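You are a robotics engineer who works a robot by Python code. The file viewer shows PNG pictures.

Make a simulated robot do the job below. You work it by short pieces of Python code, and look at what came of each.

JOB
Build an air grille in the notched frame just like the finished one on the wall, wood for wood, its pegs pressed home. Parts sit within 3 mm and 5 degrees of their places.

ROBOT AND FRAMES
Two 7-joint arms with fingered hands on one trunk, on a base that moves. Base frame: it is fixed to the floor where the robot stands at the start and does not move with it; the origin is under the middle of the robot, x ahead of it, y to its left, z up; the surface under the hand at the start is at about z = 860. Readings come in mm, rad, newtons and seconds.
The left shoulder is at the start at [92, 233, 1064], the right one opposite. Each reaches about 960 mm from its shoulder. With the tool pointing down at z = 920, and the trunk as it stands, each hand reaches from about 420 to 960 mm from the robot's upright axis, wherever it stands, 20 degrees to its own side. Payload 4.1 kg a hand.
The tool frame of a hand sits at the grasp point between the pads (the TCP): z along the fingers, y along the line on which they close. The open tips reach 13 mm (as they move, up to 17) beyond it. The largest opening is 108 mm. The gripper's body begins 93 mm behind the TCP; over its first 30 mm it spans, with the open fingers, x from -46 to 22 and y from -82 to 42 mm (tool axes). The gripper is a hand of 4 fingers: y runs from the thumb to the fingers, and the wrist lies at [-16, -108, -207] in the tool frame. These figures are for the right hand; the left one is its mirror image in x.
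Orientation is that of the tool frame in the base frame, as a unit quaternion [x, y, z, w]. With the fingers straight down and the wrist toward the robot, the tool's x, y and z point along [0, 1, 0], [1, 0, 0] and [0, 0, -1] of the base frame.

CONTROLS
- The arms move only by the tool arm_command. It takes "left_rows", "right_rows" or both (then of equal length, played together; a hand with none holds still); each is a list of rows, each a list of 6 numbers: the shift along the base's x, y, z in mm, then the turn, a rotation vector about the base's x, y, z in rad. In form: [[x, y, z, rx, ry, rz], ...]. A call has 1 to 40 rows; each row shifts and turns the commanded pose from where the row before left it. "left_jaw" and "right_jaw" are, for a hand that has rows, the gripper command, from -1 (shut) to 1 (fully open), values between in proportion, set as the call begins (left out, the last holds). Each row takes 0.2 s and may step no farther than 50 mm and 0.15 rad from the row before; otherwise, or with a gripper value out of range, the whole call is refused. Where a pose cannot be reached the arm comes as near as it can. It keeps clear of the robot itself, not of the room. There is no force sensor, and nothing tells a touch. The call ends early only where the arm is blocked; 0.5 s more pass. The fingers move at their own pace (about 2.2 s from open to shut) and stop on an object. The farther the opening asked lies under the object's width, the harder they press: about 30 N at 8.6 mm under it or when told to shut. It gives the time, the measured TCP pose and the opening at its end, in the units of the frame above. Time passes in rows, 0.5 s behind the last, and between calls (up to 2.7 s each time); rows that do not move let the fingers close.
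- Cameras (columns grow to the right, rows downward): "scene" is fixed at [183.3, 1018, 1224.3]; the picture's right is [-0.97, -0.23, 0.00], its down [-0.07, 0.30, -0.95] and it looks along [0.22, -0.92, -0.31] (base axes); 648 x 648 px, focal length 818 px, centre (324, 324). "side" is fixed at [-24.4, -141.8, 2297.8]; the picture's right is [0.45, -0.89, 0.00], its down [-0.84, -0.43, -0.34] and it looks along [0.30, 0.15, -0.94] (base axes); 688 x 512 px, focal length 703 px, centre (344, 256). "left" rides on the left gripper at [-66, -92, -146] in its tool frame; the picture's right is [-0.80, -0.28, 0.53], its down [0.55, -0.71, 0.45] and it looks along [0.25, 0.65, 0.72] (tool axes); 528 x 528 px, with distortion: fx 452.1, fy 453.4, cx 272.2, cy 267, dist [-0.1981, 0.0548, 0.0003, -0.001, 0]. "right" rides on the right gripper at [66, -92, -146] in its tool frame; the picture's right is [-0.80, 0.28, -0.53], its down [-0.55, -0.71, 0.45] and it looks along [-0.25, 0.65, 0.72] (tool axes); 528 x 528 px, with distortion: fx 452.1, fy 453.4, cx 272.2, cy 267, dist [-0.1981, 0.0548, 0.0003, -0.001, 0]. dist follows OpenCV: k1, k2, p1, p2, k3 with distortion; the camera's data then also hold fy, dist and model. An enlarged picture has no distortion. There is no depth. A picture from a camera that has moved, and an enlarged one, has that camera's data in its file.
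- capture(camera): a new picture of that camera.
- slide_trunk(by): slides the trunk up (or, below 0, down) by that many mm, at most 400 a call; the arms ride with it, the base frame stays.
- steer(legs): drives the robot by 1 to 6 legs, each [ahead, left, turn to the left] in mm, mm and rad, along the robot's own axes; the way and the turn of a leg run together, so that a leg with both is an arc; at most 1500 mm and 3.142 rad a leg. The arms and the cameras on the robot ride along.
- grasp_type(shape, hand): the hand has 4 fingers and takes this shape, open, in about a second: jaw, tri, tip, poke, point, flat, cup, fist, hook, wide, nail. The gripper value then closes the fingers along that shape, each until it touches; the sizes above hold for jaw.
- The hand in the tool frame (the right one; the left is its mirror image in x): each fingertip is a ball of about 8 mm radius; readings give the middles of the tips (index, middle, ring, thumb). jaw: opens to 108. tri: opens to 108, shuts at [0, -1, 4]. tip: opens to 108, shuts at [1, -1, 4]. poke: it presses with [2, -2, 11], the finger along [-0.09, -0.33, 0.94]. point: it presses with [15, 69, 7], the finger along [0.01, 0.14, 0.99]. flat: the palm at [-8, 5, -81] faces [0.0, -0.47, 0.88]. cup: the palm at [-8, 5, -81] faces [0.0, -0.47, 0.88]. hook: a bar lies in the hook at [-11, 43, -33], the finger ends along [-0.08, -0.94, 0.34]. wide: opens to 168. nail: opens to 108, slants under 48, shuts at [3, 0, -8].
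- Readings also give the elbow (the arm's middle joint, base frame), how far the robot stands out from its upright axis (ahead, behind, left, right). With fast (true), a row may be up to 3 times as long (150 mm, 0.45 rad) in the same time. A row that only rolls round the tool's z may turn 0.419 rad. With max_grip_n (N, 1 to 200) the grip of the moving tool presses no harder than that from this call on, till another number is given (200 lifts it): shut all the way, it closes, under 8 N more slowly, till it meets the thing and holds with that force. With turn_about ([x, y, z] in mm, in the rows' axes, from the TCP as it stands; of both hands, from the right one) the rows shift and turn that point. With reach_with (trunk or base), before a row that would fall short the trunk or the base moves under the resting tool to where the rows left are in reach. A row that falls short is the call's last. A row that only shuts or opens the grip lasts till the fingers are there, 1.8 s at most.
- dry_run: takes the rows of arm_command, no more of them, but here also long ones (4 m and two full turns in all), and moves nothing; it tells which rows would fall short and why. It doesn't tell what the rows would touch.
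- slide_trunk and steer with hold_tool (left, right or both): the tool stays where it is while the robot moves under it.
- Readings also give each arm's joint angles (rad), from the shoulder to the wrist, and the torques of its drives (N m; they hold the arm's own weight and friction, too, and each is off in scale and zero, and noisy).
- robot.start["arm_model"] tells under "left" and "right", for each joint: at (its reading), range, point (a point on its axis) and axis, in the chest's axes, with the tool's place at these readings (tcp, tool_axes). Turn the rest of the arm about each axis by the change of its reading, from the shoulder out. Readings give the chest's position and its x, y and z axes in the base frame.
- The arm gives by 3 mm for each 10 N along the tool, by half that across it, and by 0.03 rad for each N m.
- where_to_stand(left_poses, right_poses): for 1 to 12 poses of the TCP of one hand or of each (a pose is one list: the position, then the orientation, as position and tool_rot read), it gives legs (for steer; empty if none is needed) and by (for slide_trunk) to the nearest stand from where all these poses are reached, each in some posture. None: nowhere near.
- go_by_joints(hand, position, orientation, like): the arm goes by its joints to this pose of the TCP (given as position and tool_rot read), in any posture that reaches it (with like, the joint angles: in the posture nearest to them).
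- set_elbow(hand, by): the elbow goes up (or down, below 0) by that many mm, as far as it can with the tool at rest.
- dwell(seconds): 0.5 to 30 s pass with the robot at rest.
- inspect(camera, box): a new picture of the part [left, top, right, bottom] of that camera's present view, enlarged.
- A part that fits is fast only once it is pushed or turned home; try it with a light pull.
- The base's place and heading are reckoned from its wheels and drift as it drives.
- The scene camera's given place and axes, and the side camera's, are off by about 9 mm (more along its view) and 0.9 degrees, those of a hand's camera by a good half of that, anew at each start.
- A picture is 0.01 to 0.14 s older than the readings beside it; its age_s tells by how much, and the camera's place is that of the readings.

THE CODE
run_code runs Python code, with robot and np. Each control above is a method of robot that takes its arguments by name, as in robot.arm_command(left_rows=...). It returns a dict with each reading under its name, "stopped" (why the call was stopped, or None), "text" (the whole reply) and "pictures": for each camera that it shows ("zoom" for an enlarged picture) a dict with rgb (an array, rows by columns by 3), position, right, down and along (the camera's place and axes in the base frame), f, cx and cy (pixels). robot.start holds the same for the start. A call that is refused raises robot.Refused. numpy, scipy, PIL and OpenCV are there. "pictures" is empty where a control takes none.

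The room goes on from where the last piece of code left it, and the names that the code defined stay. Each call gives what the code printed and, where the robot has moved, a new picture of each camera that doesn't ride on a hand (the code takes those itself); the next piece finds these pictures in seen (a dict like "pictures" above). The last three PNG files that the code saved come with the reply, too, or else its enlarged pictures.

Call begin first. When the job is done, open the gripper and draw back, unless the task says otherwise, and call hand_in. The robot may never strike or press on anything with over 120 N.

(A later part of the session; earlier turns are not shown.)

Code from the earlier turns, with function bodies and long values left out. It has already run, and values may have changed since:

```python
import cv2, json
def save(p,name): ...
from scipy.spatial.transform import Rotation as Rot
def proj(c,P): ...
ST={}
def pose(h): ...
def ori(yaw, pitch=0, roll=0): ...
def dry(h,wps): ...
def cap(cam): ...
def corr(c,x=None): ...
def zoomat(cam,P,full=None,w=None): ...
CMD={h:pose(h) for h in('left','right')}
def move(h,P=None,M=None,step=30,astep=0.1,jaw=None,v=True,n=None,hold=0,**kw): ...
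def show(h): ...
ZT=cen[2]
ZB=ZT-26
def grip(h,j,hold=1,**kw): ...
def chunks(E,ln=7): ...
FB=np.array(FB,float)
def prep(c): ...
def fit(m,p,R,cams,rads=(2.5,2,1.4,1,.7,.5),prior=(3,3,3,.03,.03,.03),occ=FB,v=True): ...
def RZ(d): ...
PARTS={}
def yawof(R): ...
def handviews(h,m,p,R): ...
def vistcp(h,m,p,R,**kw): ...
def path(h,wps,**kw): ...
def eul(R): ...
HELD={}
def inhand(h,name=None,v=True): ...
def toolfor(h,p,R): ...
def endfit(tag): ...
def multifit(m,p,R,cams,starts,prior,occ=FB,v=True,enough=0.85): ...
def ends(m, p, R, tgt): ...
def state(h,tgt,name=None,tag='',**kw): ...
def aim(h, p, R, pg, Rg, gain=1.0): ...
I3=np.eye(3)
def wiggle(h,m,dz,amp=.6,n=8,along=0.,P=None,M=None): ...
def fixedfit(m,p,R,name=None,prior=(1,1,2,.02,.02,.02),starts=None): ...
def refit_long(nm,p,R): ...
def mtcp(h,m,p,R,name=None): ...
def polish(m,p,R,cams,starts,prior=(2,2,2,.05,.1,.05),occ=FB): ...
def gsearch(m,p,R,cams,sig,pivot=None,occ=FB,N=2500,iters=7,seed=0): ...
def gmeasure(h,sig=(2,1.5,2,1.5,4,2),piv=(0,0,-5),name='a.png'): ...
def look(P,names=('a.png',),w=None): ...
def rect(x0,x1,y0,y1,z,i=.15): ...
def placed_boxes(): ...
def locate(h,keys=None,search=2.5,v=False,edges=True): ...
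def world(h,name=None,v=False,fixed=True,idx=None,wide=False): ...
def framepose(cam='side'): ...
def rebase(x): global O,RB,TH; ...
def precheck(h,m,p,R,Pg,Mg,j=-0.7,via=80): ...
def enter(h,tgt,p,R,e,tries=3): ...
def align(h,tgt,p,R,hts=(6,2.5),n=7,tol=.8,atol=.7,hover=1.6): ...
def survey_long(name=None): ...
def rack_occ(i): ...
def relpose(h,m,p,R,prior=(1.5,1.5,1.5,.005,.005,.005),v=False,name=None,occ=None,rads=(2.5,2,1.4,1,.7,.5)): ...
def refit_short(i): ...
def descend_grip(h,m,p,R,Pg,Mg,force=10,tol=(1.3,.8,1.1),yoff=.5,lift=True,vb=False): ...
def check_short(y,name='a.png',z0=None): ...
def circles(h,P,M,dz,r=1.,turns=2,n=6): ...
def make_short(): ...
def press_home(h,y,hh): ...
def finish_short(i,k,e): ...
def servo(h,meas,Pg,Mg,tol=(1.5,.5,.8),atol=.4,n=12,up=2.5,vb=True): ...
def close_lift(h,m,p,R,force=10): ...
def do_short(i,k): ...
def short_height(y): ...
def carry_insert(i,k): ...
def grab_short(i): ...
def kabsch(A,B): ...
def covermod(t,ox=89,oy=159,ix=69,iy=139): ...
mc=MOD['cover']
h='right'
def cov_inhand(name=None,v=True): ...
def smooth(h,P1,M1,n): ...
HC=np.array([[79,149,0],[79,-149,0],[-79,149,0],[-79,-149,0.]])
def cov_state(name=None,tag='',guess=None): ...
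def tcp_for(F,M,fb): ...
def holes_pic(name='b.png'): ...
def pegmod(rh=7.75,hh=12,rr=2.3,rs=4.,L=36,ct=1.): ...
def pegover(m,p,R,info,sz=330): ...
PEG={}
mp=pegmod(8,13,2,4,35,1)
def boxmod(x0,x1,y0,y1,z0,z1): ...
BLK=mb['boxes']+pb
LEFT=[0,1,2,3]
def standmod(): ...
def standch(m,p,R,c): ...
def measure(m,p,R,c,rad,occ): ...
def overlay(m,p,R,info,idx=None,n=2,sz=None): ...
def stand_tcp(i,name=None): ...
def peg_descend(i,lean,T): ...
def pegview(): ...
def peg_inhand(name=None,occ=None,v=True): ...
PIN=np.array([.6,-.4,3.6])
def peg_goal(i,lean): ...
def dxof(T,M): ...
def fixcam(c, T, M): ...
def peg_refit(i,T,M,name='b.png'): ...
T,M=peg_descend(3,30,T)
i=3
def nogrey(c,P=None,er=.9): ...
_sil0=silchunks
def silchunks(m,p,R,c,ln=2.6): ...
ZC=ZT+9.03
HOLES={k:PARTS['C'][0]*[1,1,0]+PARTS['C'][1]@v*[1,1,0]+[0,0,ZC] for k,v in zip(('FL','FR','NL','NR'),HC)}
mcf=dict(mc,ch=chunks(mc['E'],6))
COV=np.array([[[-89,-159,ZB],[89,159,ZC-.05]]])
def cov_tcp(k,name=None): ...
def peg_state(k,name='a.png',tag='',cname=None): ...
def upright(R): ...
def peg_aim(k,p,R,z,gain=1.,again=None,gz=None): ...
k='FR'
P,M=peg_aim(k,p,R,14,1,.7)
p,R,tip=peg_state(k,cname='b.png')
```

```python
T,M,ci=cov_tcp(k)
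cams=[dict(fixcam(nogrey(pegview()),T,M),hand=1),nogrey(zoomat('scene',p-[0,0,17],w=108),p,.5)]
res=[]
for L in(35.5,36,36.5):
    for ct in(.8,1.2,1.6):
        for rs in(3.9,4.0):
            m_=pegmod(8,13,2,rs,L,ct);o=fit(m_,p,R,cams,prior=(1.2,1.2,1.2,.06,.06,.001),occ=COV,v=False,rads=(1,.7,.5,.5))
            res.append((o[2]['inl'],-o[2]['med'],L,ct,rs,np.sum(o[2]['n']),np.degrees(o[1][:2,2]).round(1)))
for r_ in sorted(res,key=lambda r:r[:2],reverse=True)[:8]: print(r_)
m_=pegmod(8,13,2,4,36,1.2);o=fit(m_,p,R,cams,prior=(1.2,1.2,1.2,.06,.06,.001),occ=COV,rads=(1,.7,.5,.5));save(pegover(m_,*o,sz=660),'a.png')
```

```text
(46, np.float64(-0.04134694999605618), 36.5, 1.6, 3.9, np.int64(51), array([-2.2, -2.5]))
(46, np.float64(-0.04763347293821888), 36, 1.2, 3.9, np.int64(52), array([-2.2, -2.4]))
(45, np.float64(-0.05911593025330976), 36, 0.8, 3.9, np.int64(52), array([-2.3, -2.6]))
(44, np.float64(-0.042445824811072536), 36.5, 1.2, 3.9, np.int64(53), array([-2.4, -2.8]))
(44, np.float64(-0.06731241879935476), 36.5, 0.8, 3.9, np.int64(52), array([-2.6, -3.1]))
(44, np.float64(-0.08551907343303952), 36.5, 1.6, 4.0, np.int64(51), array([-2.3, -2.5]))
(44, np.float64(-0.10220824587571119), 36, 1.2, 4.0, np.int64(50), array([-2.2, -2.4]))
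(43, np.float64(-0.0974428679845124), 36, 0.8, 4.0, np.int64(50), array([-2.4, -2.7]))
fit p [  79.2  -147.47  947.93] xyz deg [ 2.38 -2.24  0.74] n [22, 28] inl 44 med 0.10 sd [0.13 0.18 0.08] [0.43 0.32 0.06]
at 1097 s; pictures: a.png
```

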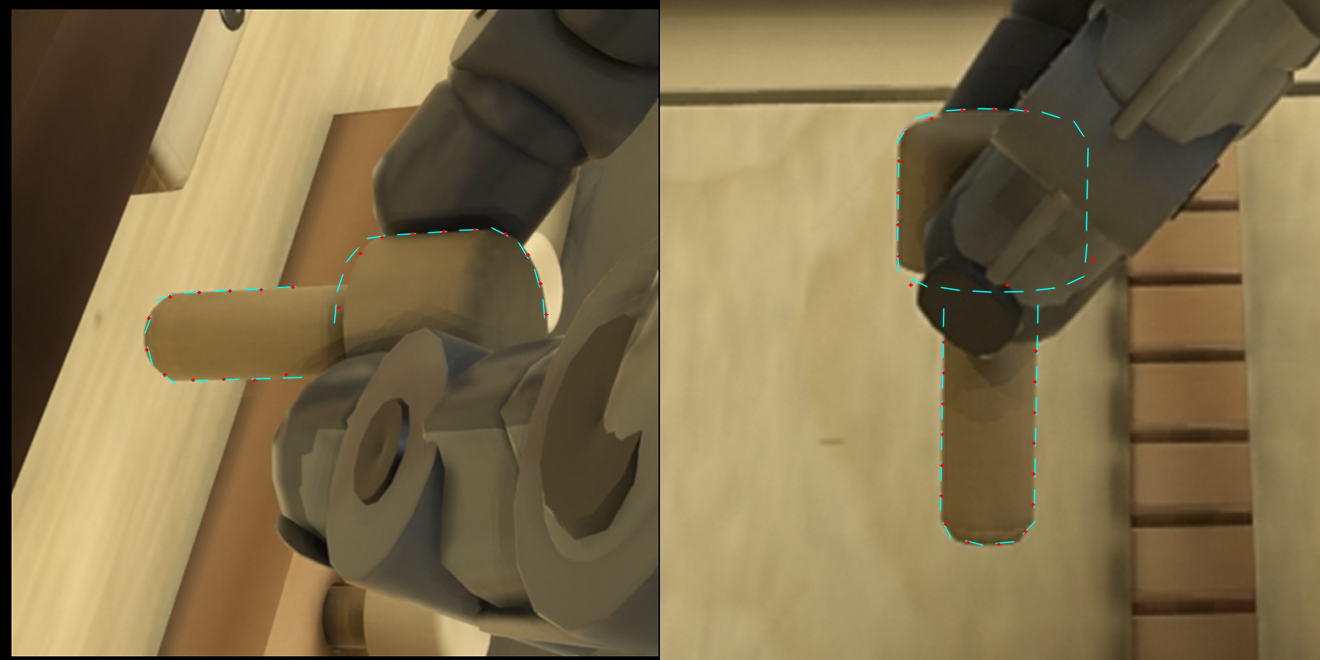

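```python
PL=36.1;mp=pegmod(8,12.3,2,3.92,PL,1.2);HELD[h]=(mp,)+HELD[h][1:]
def peg_state(k,name='a.png',tag='',cname=None):
    T,M,ci=cov_tcp(k,cname);m,rp,rR=HELD[h];p=T+M@rp;R=M@rR;piv=np.array([0,0,-7.3])
    cams=[dict(fixcam(nogrey(pegview()),T,M),hand=1),nogrey(zoomat('scene',p-[0,0,17],w=108),p,.5)];best=None
    for a in[(0,0),(3,0),(-3,0),(0,4),(0,-4),(0,-9),(0,9),(7,0),(-7,0),(0,-15),(0,15)]:
        R1=R@Rot.from_euler('xy',a,degrees=True).as_matrix();p1=p+R@piv-R1@piv
        o=fit(m,p1,R1,cams,prior=(1.2,1.2,1.2,.06,.06,.001),occ=COV,v=False,rads=(2,1.4,1,.7,.5))
        if best is None or o[2]['inl']>best[2]['inl']: best=o
        if o[2]['inl']>.8*np.sum(o[2]['n']) and o[2]['inl']>30: break
    p,R,info=best;HELD[h]=(m,M.T@(p-T),M.T@R);tip=p+R@[0,0,-PL]-HOLES[k]
    print(tag,'tip',tip,'axis',np.degrees(R[:2,2]),'head in tool',M.T@(p+R@piv-T),info['n'],info['inl'],'med %.2f'%info['med'],'cov',ci['inl'],'gap',ST[h+'_finger_gap'],'cmd',CMD[h][0].round(1))
    if name: save(pegover(m,p,R,info,500),name)
    return p,R,tip
def peg_aim(k,p,R,z,gain=1.,again=None,gz=None):
    again=gain if again is None else again;gz=gain if gz is None else gz
    w=Rot.from_matrix(upright(R)@R.T).as_rotvec()*again;dR=Rot.from_rotvec(w).as_matrix();P,M=CMD[h];tip=p+R@[0,0,-PL]
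    return tip+np.array([gain,gain,gz])*(HOLES[k]+[0,0,z]-tip)+dR@(P-tip),dR@M
p,R,tip=peg_state(k)
def peg_align(k,p,R,tip,n=8,tol=.7):
    for z in(6,2.5):
        if tip[2]<z+1: continue
        P,M=peg_aim(k,p,R,z,.8,.8,1 if z>3 else .8);path(h,smooth(h,P,M,6));p,R,tip=peg_state(k)
    for j in range(n+1):
        if np.hypot(*tip[:2])<tol*(1+.05*j) and np.abs(np.degrees(R[:2,2])).max()<2.2 and tip[2]<3.5: return p,R,tip,True
        if j==n: break
        P,M=peg_aim(k,p,R,1.8,.5,.6);path(h,[(P,M,3)]);p,R,tip=peg_state(k)
    return p,R,tip,False
p,R,tip,ok=peg_align(k,p,R,tip);print(ok)
```

```text
tip [ 1.81  3.14 17.49] axis [-2.18 -2.43] head in tool [-0.96 -0.51  4.87] [23, 30] 50 med 0.05 cov 214 gap 12.7 cmd [  71.  -144.7  943.9]
 tip [0.36 0.68 5.76] axis [-1.03 -1.97] head in tool [-2.26  0.52  3.29] [24, 30] 49 med 0.04 cov 209 gap 11.8 cmd [  70.6 -146.1  932.7]
 tip [ 0.19 -0.29  2.8 ] axis [-0.2   0.87] head in tool [-1.19  0.68  4.42] [24, 30] 47 med 0.05 cov 204 gap 13.1 cmd [  70.7 -145.7  930.1]
True
at 1100 s; pictures: scene, side, a.png
```

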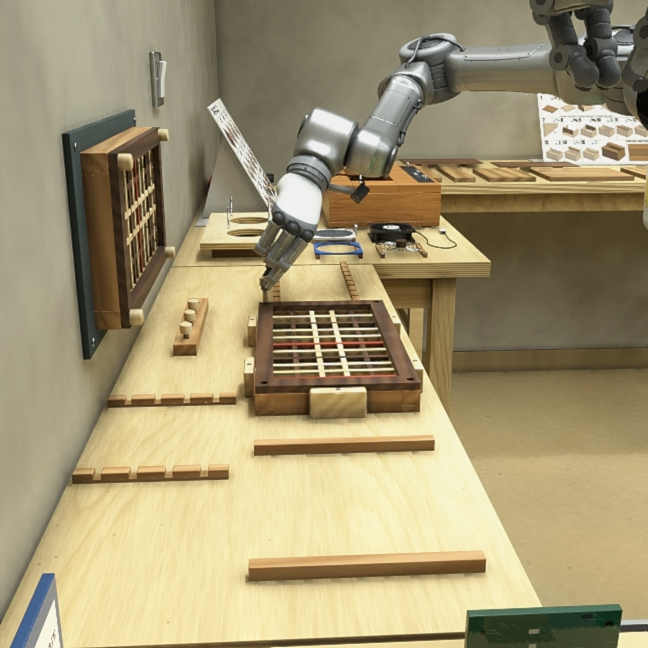

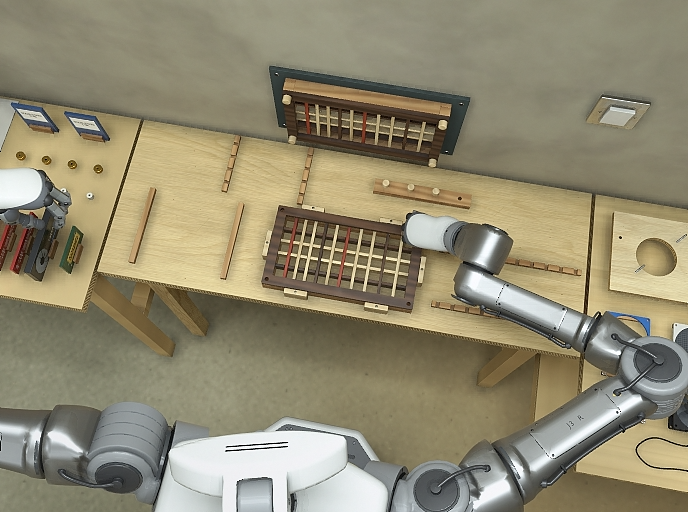

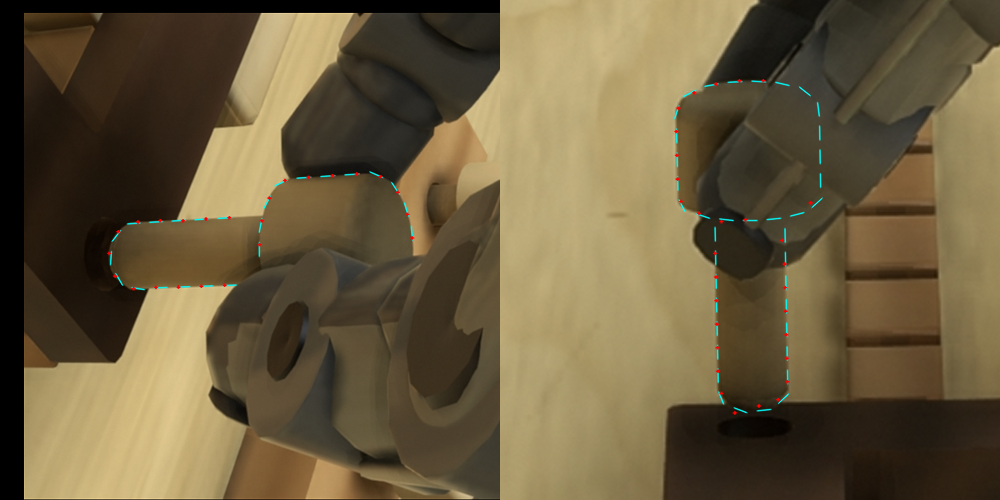

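```python
def peg_enter(k,p,R,tip):
    P,M=peg_aim(k,p,R,-2.5,.3,0,1);path(h,[(P,M,6)]);p,R,tip=peg_state(k,tag='enter')
    return p,R,tip,(tip[2]<-1.2 and np.hypot(*tip[:2])<1.2)
def peg_down(k,p,R,z):
    top=p+R@[0,0,-7.3]-HOLES[k];P,M=CMD[h];tip=p+R@[0,0,-PL]-HOLES[k];d=z-tip[2]
    path(h,[(P+[-.5*top[0],-.5*top[1],d],M,max(4,int(abs(d))))]);return peg_state(k,tag='down')
p,R,tip,ok=peg_enter(k,p,R,tip);print(ok)
if ok:
    p,R,tip=peg_down(k,p,R,-7.5)
    if tip[2]<-6: p,R,tip=peg_down(k,p,R,-12.5)
```

```text
enter tip [ 0.83  0.08 -2.07] axis [0.33 0.03] head in tool [-2.33  0.14  5.86] [20, 24] 40 med 0.05 cov 214 gap 12.0 cmd [  70.7 -145.6  924.8]
True
down tip [ 0.33  0.22 -6.81] axis [-0.54  0.47] head in tool [ 0.67 -1.19  4.06] [15, 20] 27 med 0.06 cov 204 gap 13.2 cmd [  70.2 -145.7  919.4]
down tip [  0.15  -0.   -10.19] axis [-0.07  1.2 ] head in tool [-1.72  0.48  2.96] [14, 20] 30 med 0.11 cov 206 gap 12.8 cmd [  70.1 -145.9  913.7]
at 1105 s; pictures: scene, side, a.png
```

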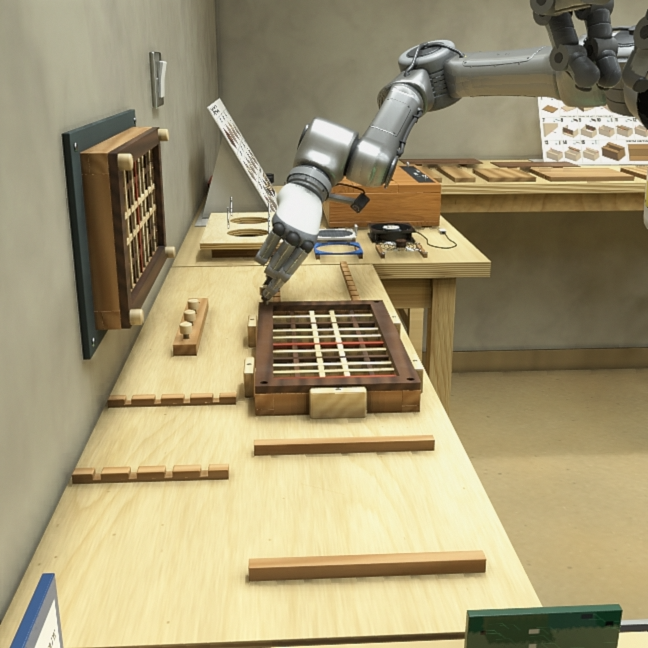

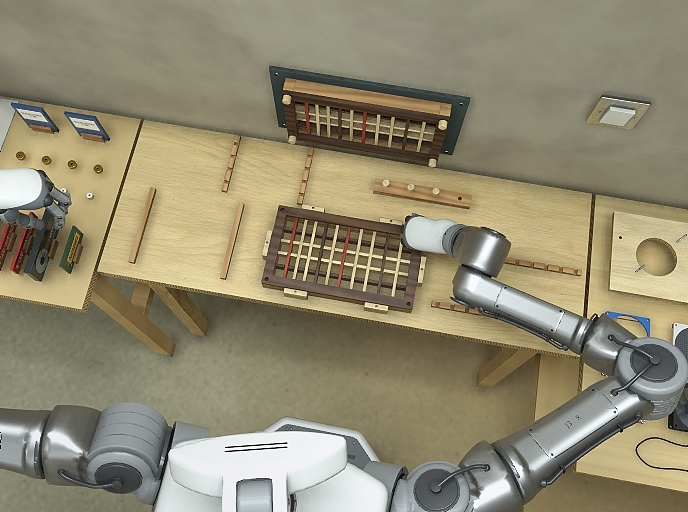

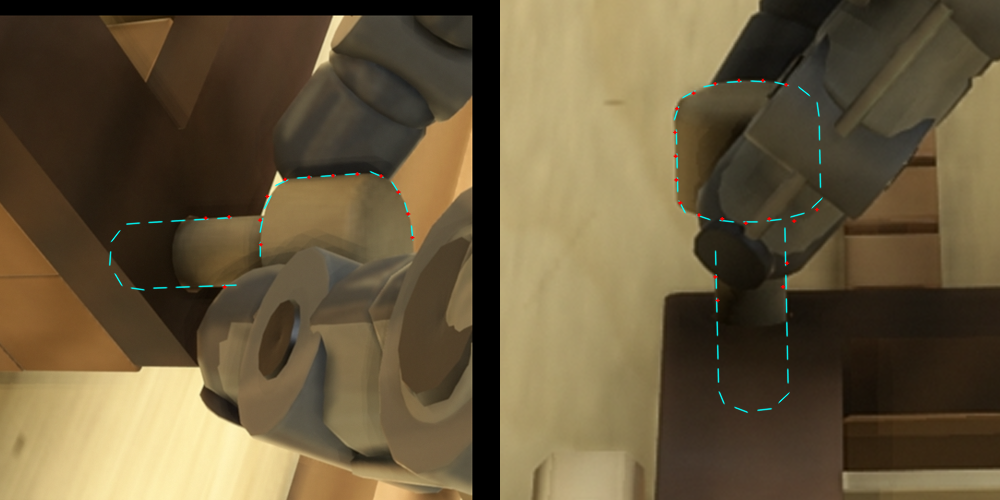

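```python
def peg_meas(k,z0,name='b.png',v=True):
    P=HOLES[k]+[0,0,z0];cams=[nogrey(zoomat('scene',P-[0,0,8],w=108),P,.5),zoomat('side',P-[0,0,8],w=115)];best=None
    for dz in sorted(np.arange(11,29,1.5)-z0,key=abs):
        o=fit(mp,P+[0,0,dz],I3,cams,prior=(.7,.7,1.5,.02,.02,.001),occ=COV,v=False,rads=(1.4,1,.7,.5))
        if best is None or o[2]['inl']>best[2]['inl']: best=o
        if o[2]['inl']>.8*np.sum(o[2]['n']) and o[2]['inl']>30: break
    p,R,info=best
    if v: print(k,'top',p-HOLES[k],'axis',np.degrees(R[:2,2]),info['n'],info['inl'],'med %.2f'%info['med'])
    if name: save(pegover(mp,p,R,info,500),name)
    return p-HOLES[k]
def peg_release():
    grip(h,26/54-1,hold=3);HELD.pop(h);P,M=CMD[h];ax=-M[:,2];path(h,[(P+ax*12,M,4),(P+ax*30+[0,0,18],M,4)])
peg_release()
i=2;lean=37;Pg,Mg=peg_goal(i,lean);move(h,(110,-190,960),Mg,step=12,v=False)
TOP={};TOP['FR']=peg_meas('FR',26)
```

```text
FR top [ 0.68  0.23 25.44] axis [ 0.41 -0.22] [28, 21] 43 med 0.07
at 1110 s; pictures: scene, side, b.png
```

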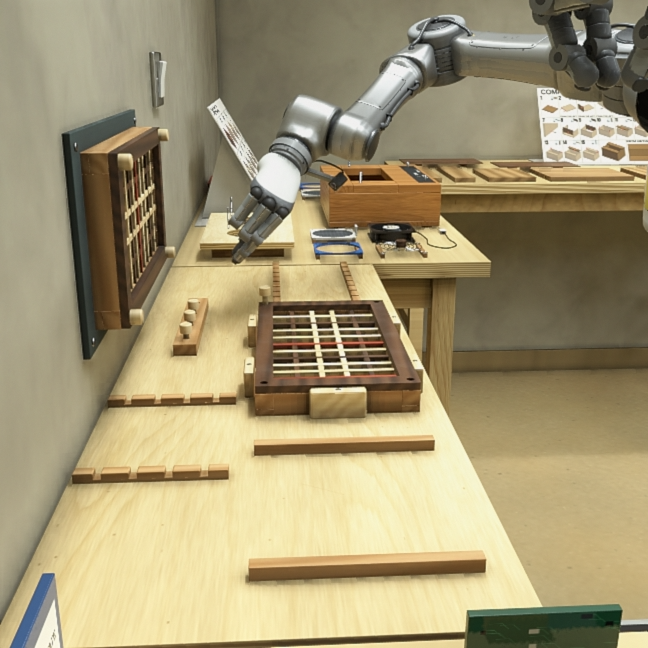

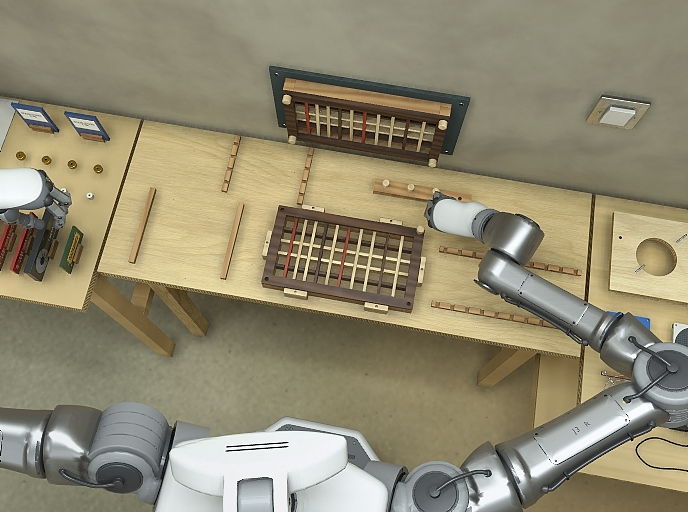

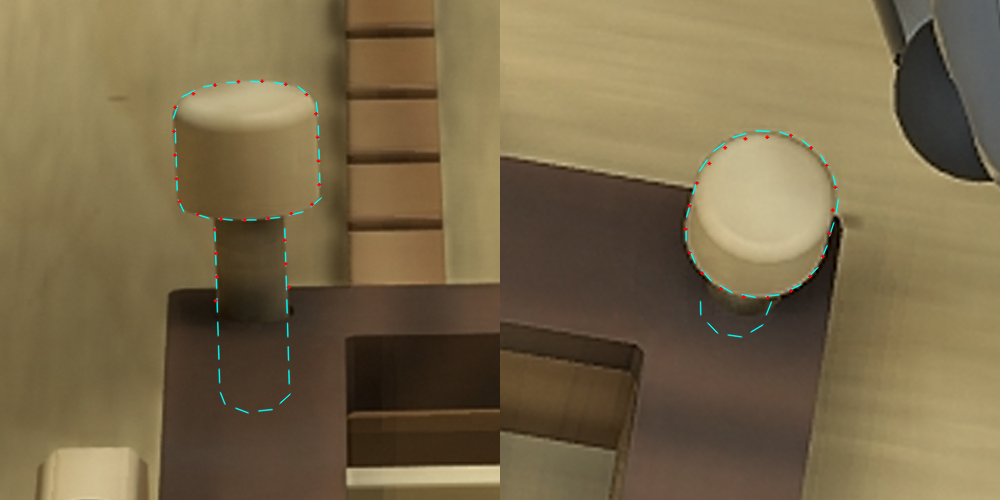

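```python
def peg_goal(i,lean):
    M=ori(90,-lean,-1);p,R=PEG[i];return p+R@[0,0,-6.9]-M@PIN,M
def peg_approach(i,lean):
    Pg,Mg=peg_goal(i,lean);ax=-Mg[:,2]
    move(h,Pg+ax*45+[-8,3,4],Mg,step=10,v=False)
    T,M,info=stand_tcp(i,'a.png');print(T-Pg,CMD[h][0]-T,info['n'],info['inl']);assert info['inl']>45
    PEG[i]=peg_refit(i,T,M,None or 'b.png')
    return peg_descend(i,lean,T)
i=2;lean=42;Pg,Mg=peg_goal(i,lean)
print(dry(h,[(Pg+[-35,0,35],Mg),(Pg,Mg),((100,-170,960),Mg),((-79,149,935),Mg),((-79,149,912),Mg)]))
move(h,(115,-170,955),Mg,step=12,v=False)
T,M=peg_approach(i,lean)
save(np.hstack([zoomat('scene',PEG[i][0]+[0,0,35],w=130)['rgb'][68:580],zoomat('left',PEG[i][0]+[0,0,35],w=110)['rgb'][8:520]]),'c.png')
```

```text
every row is in reach
right fingertips at the last pose, as now bent (base frame): [[287.0, 216.0, 910.0], [266.0, 182.0, 957.0], [274.0, 180.0, 975.0], [299.0, 176.0, 911.0]]
[-31.39  -0.65  35.44] [-6.72  2.86  2.  ] [105, 42] 132
fit p [ 182.58 -170.26  895.64] deg [ 0.59 -0.14 -0.  ] n [22, 21] inl 41 med 0.04 sd [0.12 0.12 0.06] [0.78 0.75 0.06]
  over [ -0.52  -0.23 -23.56]
  err [ 0.65 -0.86  1.01] [ 89.66 -41.8   -1.16]
  err [0.43 0.01 1.17] [ 89.67 -41.77  -1.07]
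  err [-0.93 -0.54 -0.7 ] [ 89.77 -41.77  -1.03]
at 1120 s; pictures: scene, side, b.png, a.png, c.png
```

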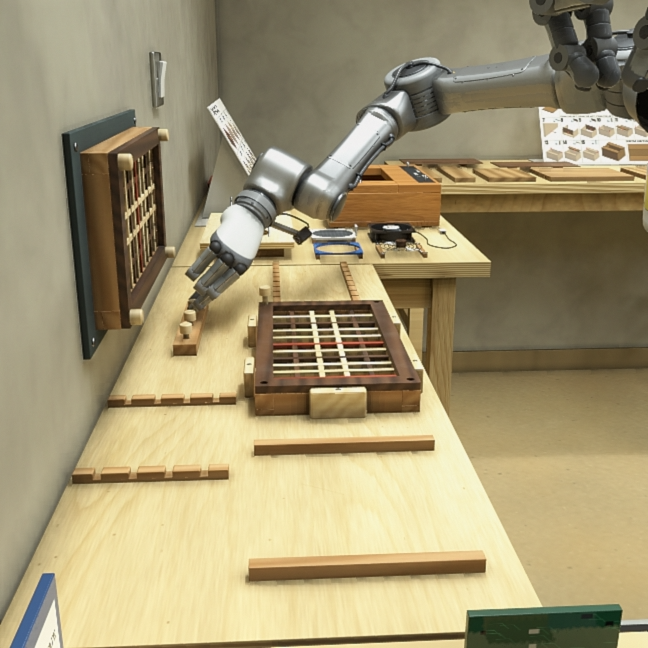

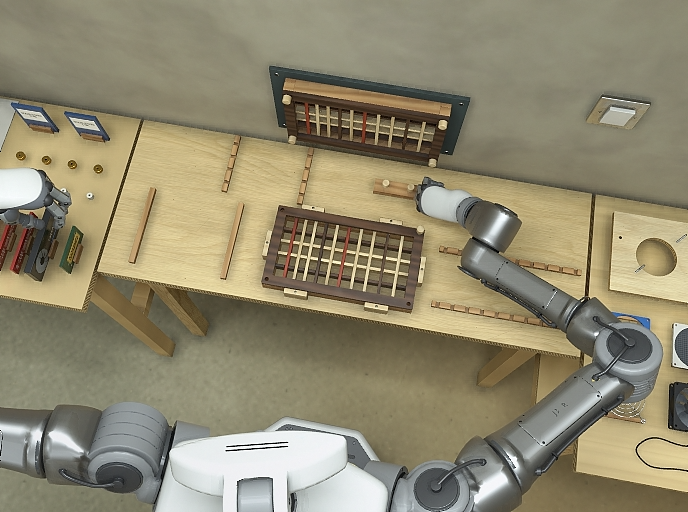

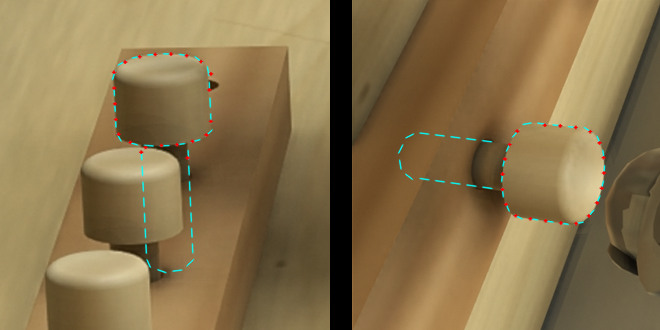

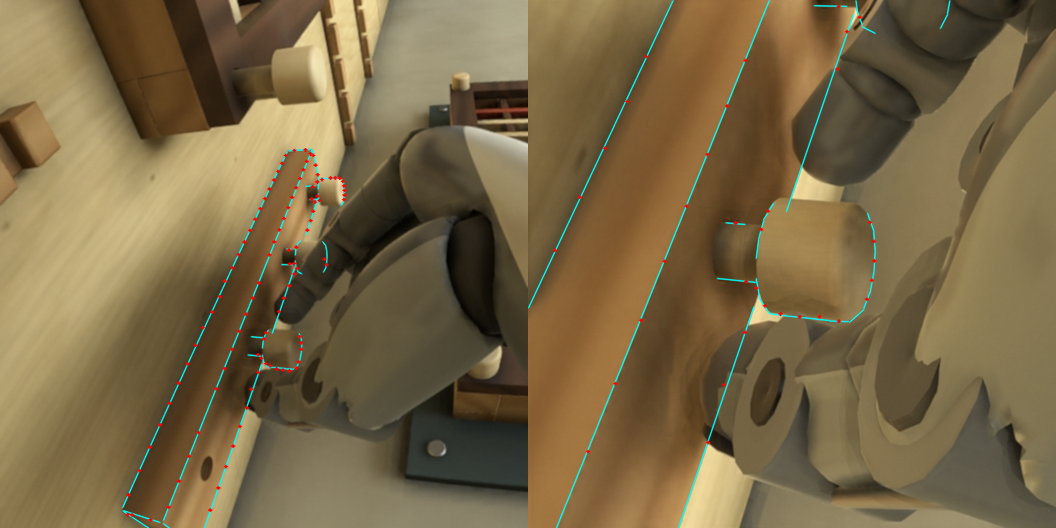

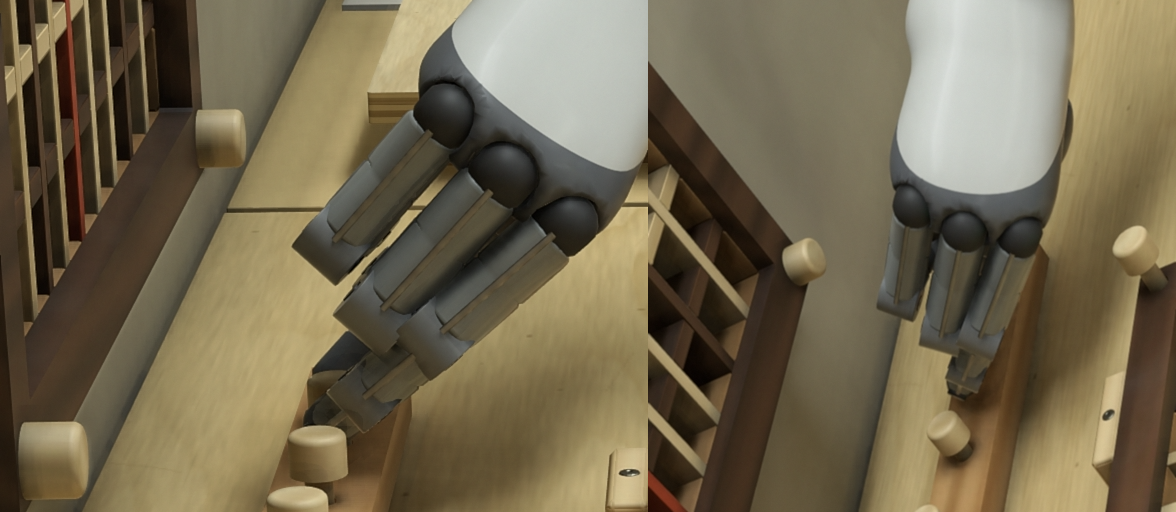

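```python
def peg_inhand(name=None,occ=None,v=True):
    m,rp,rR=HELD[h];T,M=pose(h);p=T+M@rp;R=M@rR;cams=[dict(nogrey(pegview()),hand=1)];best=None;piv=np.array([0,0,-7.3])
    for a in[(0,0),(4,0),(-4,0),(0,4),(0,-4),(0,-9),(0,9),(0,-15),(8,0),(-8,0)]:
        R1=R@Rot.from_euler('xy',a,degrees=True).as_matrix();p1=p+R@piv-R1@piv
        o=fit(m,p1,R1,cams,prior=(1,1,1,.06,.06,.001),occ=occ,v=False,rads=(2,1.4,1,.7,.5))
        if best is None or o[2]['inl']>best[2]['inl']: best=o
        if o[2]['inl']>.85*np.sum(o[2]['n']) and o[2]['inl']>19: break
    p,R,info=best;HELD[h]=(m,M.T@(p-T),M.T@R)
    if v: print('  head centre in tool',M.T@(p+R@piv-T),'axis',np.degrees(R[:2,2]),info['n'],info['inl'],'med %.2f'%info['med'],'gap',ST[h+'_finger_gap'])
    if name: save(np.hstack([pegover(m,p,R,info,528),cams[0]['rgb']]),name)
    return p,R,info
def peg_take(i,T,M):
    HELD[h]=(mp,M.T@(PEG[i][0]-T),M.T@PEG[i][1])
    grip(h,-1,hold=2,max_grip_n=6);print(ST[h+'_finger_gap'],ST[h+'_fingertips']);assert ST[h+'_finger_gap']>9
    P,M=CMD[h];path(h,[(P+[0,0,8],M,6)]);peg_inhand('b.png',BLK);assert ST[h+'_finger_gap']>9
    path(h,[(P+[0,0,21],M,7)]);LEFT.remove(i)
    P,M=CMD[h];path(h,smooth(h,P+[-50,0,34],M,9));p,R,info=peg_inhand('a.png',BLK);assert info['inl']>15
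    return p,R
p,R=peg_take(2,T,M);print(p)
```

```text
9.4 [[0.5, 12.4, 5.0], [-9.7, -3.2, -57.2], [-26.8, -6.6, -66.0], [0.5, -13.9, 3.3]]
  head centre in tool [0.16 0.22 3.65] axis [3.05 2.56] [18] 18 med 0.04 gap 10.3
  head centre in tool [ 0.23 -0.2   4.76] axis [1.31 3.26] [25] 24 med 0.03 gap 10.3
[ 131.   -171.07  949.48]
at 1127 s; pictures: scene, side, b.png, a.png
```

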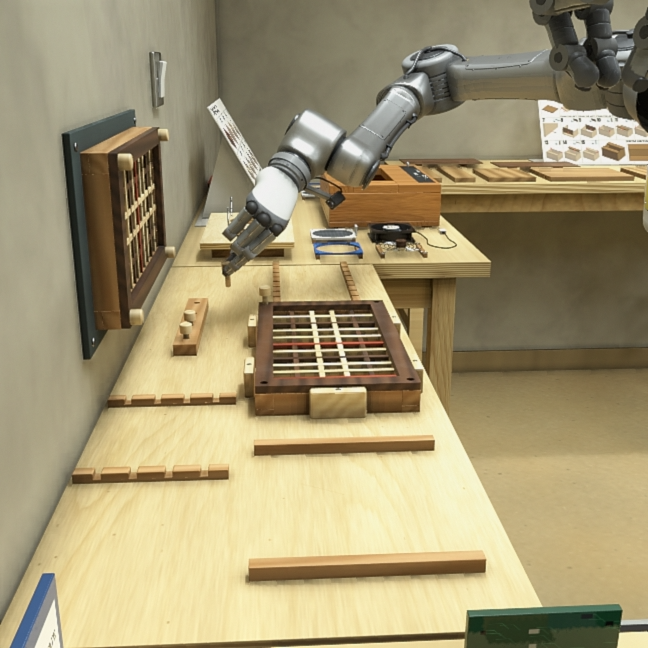

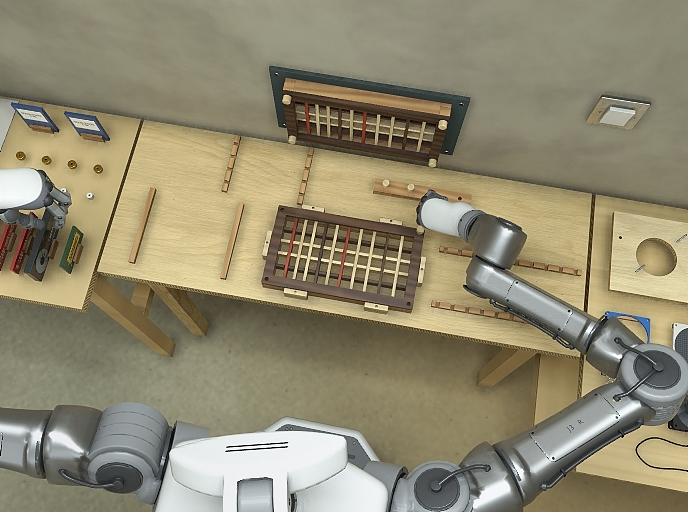

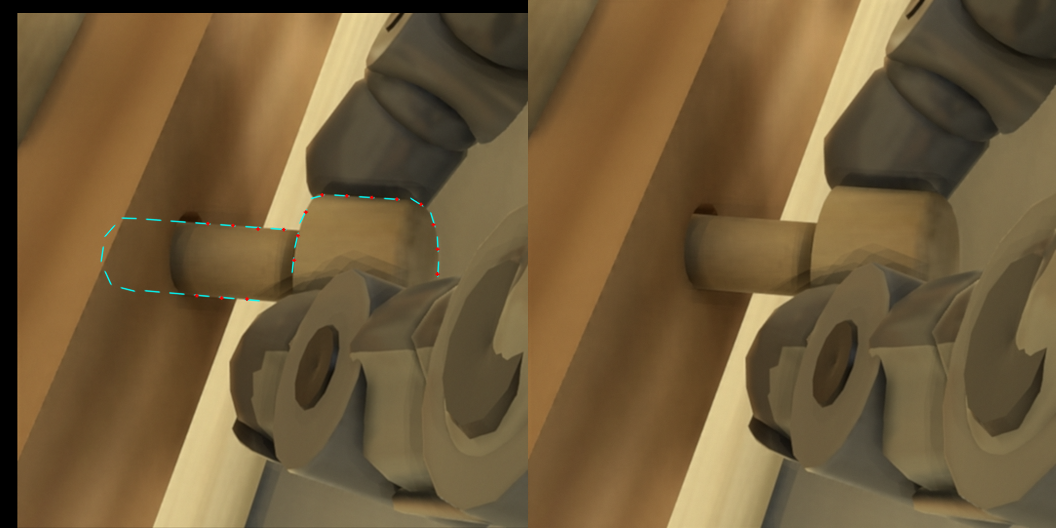

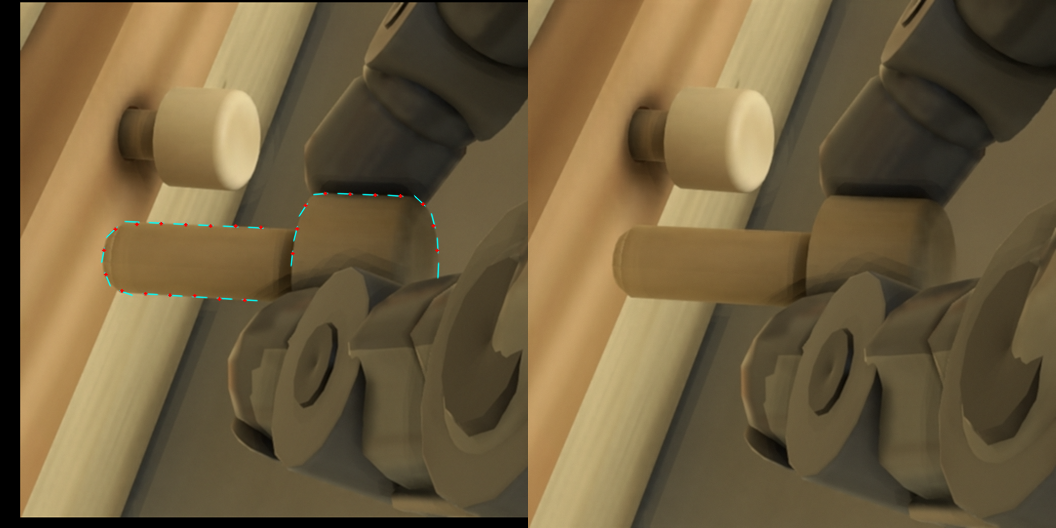

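```python
def peg_carry(k,p,R):
    P,M=CMD[h];path(h,smooth(h,P+[-10,15,25],M,6));T,M_=pose(h);m,rp,rR=HELD[h];p=T+M_@rp;R=M_@rR
    P,M=peg_aim(k,p,R,35,1,.7);n=int(np.clip(np.linalg.norm(P-CMD[h][0])/14,8,30));path(h,smooth(h,P,M,n))
    path(h,smooth(h,P+[0,0,-17],M,5));return peg_state(k,cname='b.png')
k='NL';p,R,tip=peg_carry(k,p,R)
assert np.hypot(*tip[:2])<9
p,R,tip,ok=peg_align(k,p,R,tip);print(ok)
```

```text
tip [ 1.44  1.24 19.23] axis [-0.28  0.33] head in tool [-0.62 -0.29  6.07] [26, 26] 51 med 0.05 cov 154 gap 10.6 cmd [-87.8 152.5 946.1]
 tip [0.23 0.27 6.37] axis [-0.05  0.49] head in tool [-2.21  0.68  5.08] [26, 25] 50 med 0.05 cov 148 gap 9.9 cmd [-88.9 151.4 932.9]
 tip [-0.14 -0.77  3.19] axis [0.62 0.22] head in tool [-0.07 -0.54  6.09] [26, 27] 50 med 0.06 cov 145 gap 10.2 cmd [-89.  150.9 929.8]
 tip [-0.07 -0.57  2.47] axis [0.15 0.17] head in tool [-2.15 -0.3   5.58] [26, 32] 54 med 0.06 cov 145 gap 11.0 cmd [-89.2 151.2 929.1]
True
at 1140 s; pictures: scene, side, b.png, a.png
```

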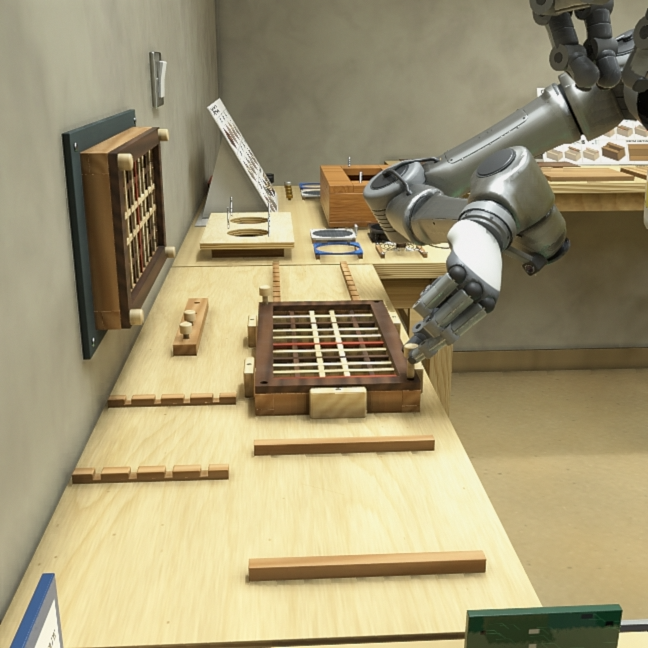

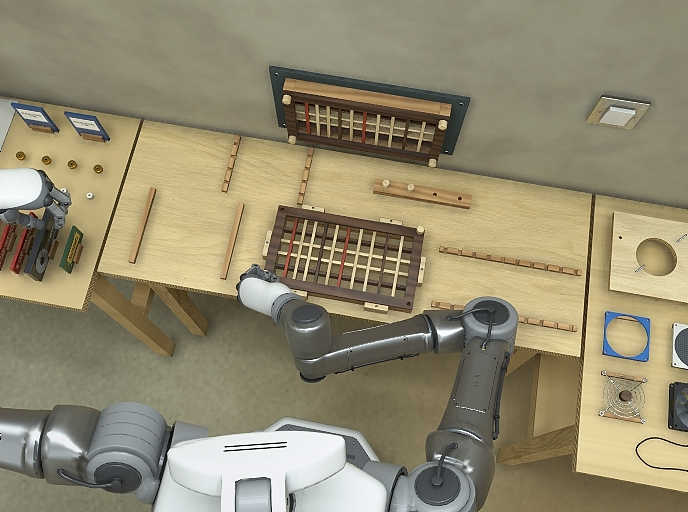

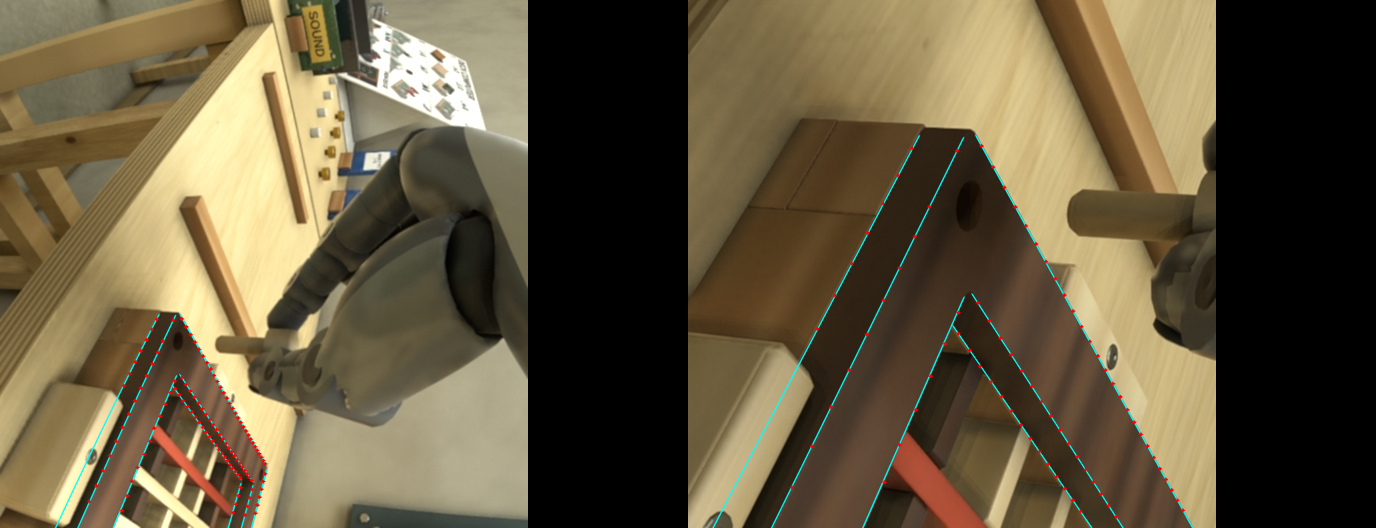

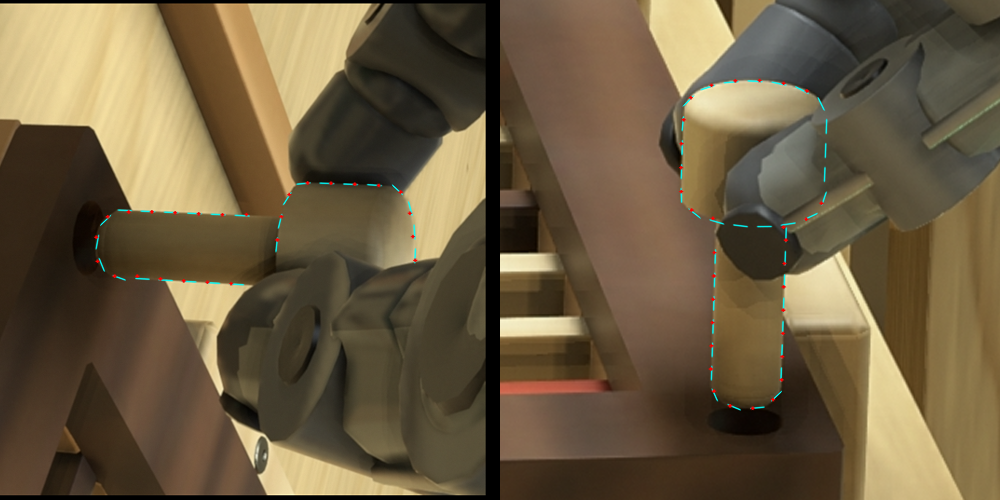

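```python
show(h)
def peg_insert(k,p,R,tip):
    p,R,tip,ok=peg_enter(k,p,R,tip);assert ok,'not entered'
    p,R,tip=peg_down(k,p,R,-7.5);assert tip[2]<-5.5
    p,R,tip=peg_down(k,p,R,-12.5);assert tip[2]<-8.5
    show(h);peg_release()
peg_insert(k,p,R,tip)
P,M=CMD[h];move(h,(20,20,985),ori(90,-33,-1),step=20)
TOP[k]=peg_meas(k,26)
```

```text
right P [-83.3 149.4 928.9] err [ 5.8 -1.8 -0.2] ypr [ 86.74 -42.78  -5.73] gap 11.0 q [ 1.    0.41 -1.46  2.26  0.09 -1.25  0.28] elb [-138. -298. 1016.]
enter tip [-0.63 -0.25 -4.16] axis [-0.05 -0.6 ] head in tool [-2.72  1.31  5.2 ] [20, 19] 39 med 0.06 cov 138 gap 10.3 cmd [-89.1 151.4 924.1]
down tip [ 0.64  0.7  -5.99] axis [-0.05 -0.74] head in tool [-0.76  0.16  3.92] [18, 18] 34 med 0.06 cov 143 gap 10.4 cmd [-88.8 151.7 920.8]
down tip [  0.21   0.75 -10.55] axis [-1.12 -1.4 ] head in tool [-1.56  0.04  5.08] [15, 17] 31 med 0.09 cov 134 gap 10.4 cmd [-89.1 151.5 914.3]
right P [-83.3 149.4 915.5] err [ 5.8 -2.1  1.2] ypr [ 86.74 -42.78  -5.73] gap 10.4 q [ 0.98  0.4  -1.47  2.23  0.05 -1.23  0.28] elb [-148. -299. 1005.]
right P [ 26.9  18.2 986.4] err [ 6.9 -1.8  1.4] ypr [ 89.67 -32.82  -1.31] gap 25.9 q [ 1.16  0.83 -1.23  2.25  0.75 -0.93  0.04] elb [-144. -430. 1138.]
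NL top [-0.14 -0.12 25.42] axis [-0.22 -0.7 ] [27, 21] 45 med 0.06
at 1151 s; pictures: scene, side, a.png, b.png
```

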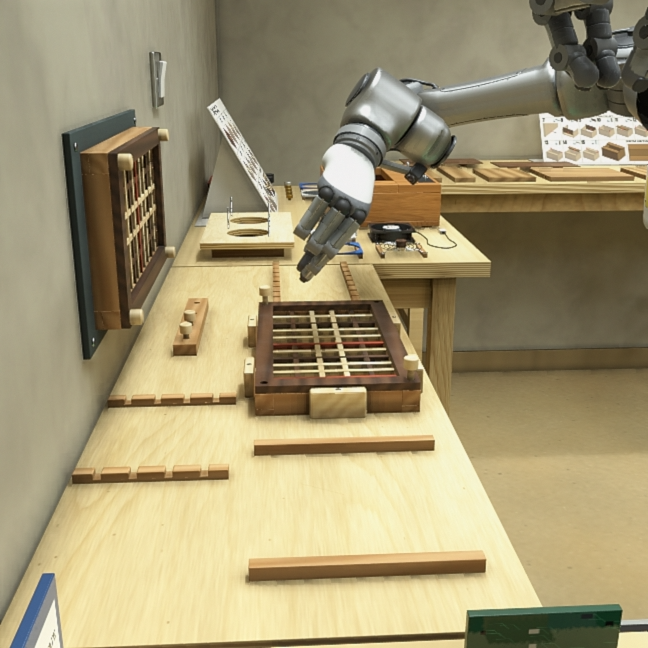

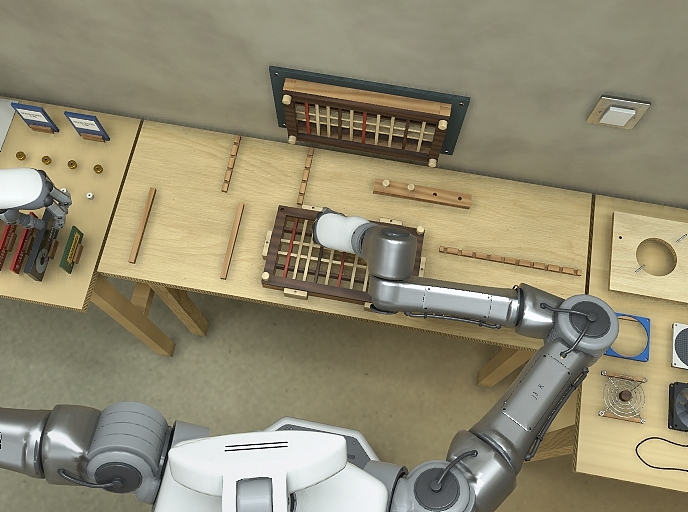

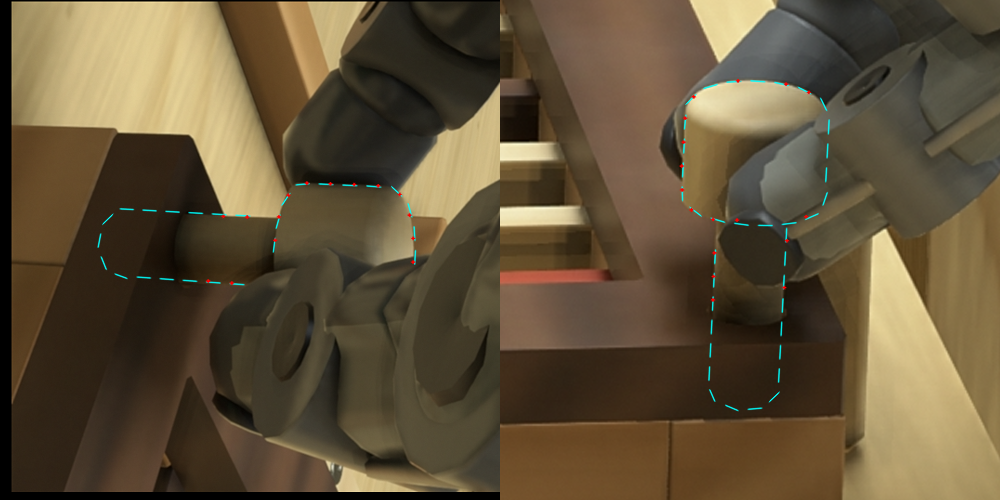

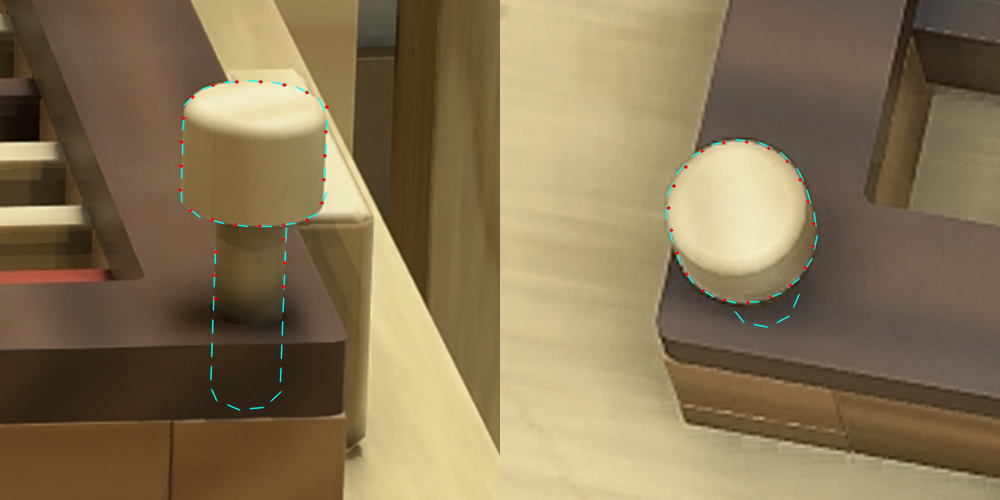

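```python
PIN=np.array([-.2,-.4,3.8])
i=1;lean=34;Pg,Mg=peg_goal(i,lean)
move(h,(125,-112,960),Mg,step=15,v=False)
T,M=peg_approach(i,lean)
p,R=peg_take(i,T,M);print(p)
```

```text
[-25.13  -0.13  40.14] [-8.03  2.35  1.16] [71, 43] 98
fit p [ 182.61 -114.97  895.72] deg [0.42 0.09 0.  ] n [22, 22] inl 44 med 0.03 sd [0.12 0.11 0.06] [0.76 0.78 0.06]
  over [  1.88  -0.21 -22.38]
  err [-1.09 -2.04  1.18] [ 89.65 -33.9   -1.08]
  err [-0.47  2.36  1.47] [ 89.64 -33.9   -1.15]
  err [-0.43  1.12 -0.08] [ 89.59 -33.88  -1.14]
  err [-1.21  1.99 -0.12] [ 89.61 -33.9   -1.21]
  err [1.01 1.09 0.41] [ 89.65 -33.91  -1.1 ]
12.8 [[0.8, 11.8, 4.2], [-9.0, -2.8, -53.9], [-27.6, -8.4, -62.6], [0.0, -15.6, 3.3]]
  head centre in tool [-0.13 -2.49  4.21] axis [2.96 0.62] [16] 16 med 0.02 gap 11.1
  head centre in tool [-1.15 -0.38  2.42] axis [1.15 1.58] [25] 24 med 0.04 gap 9.8
[ 132.02 -115.85  951.12]
at 1173 s; pictures: scene, side, b.png, a.png
```

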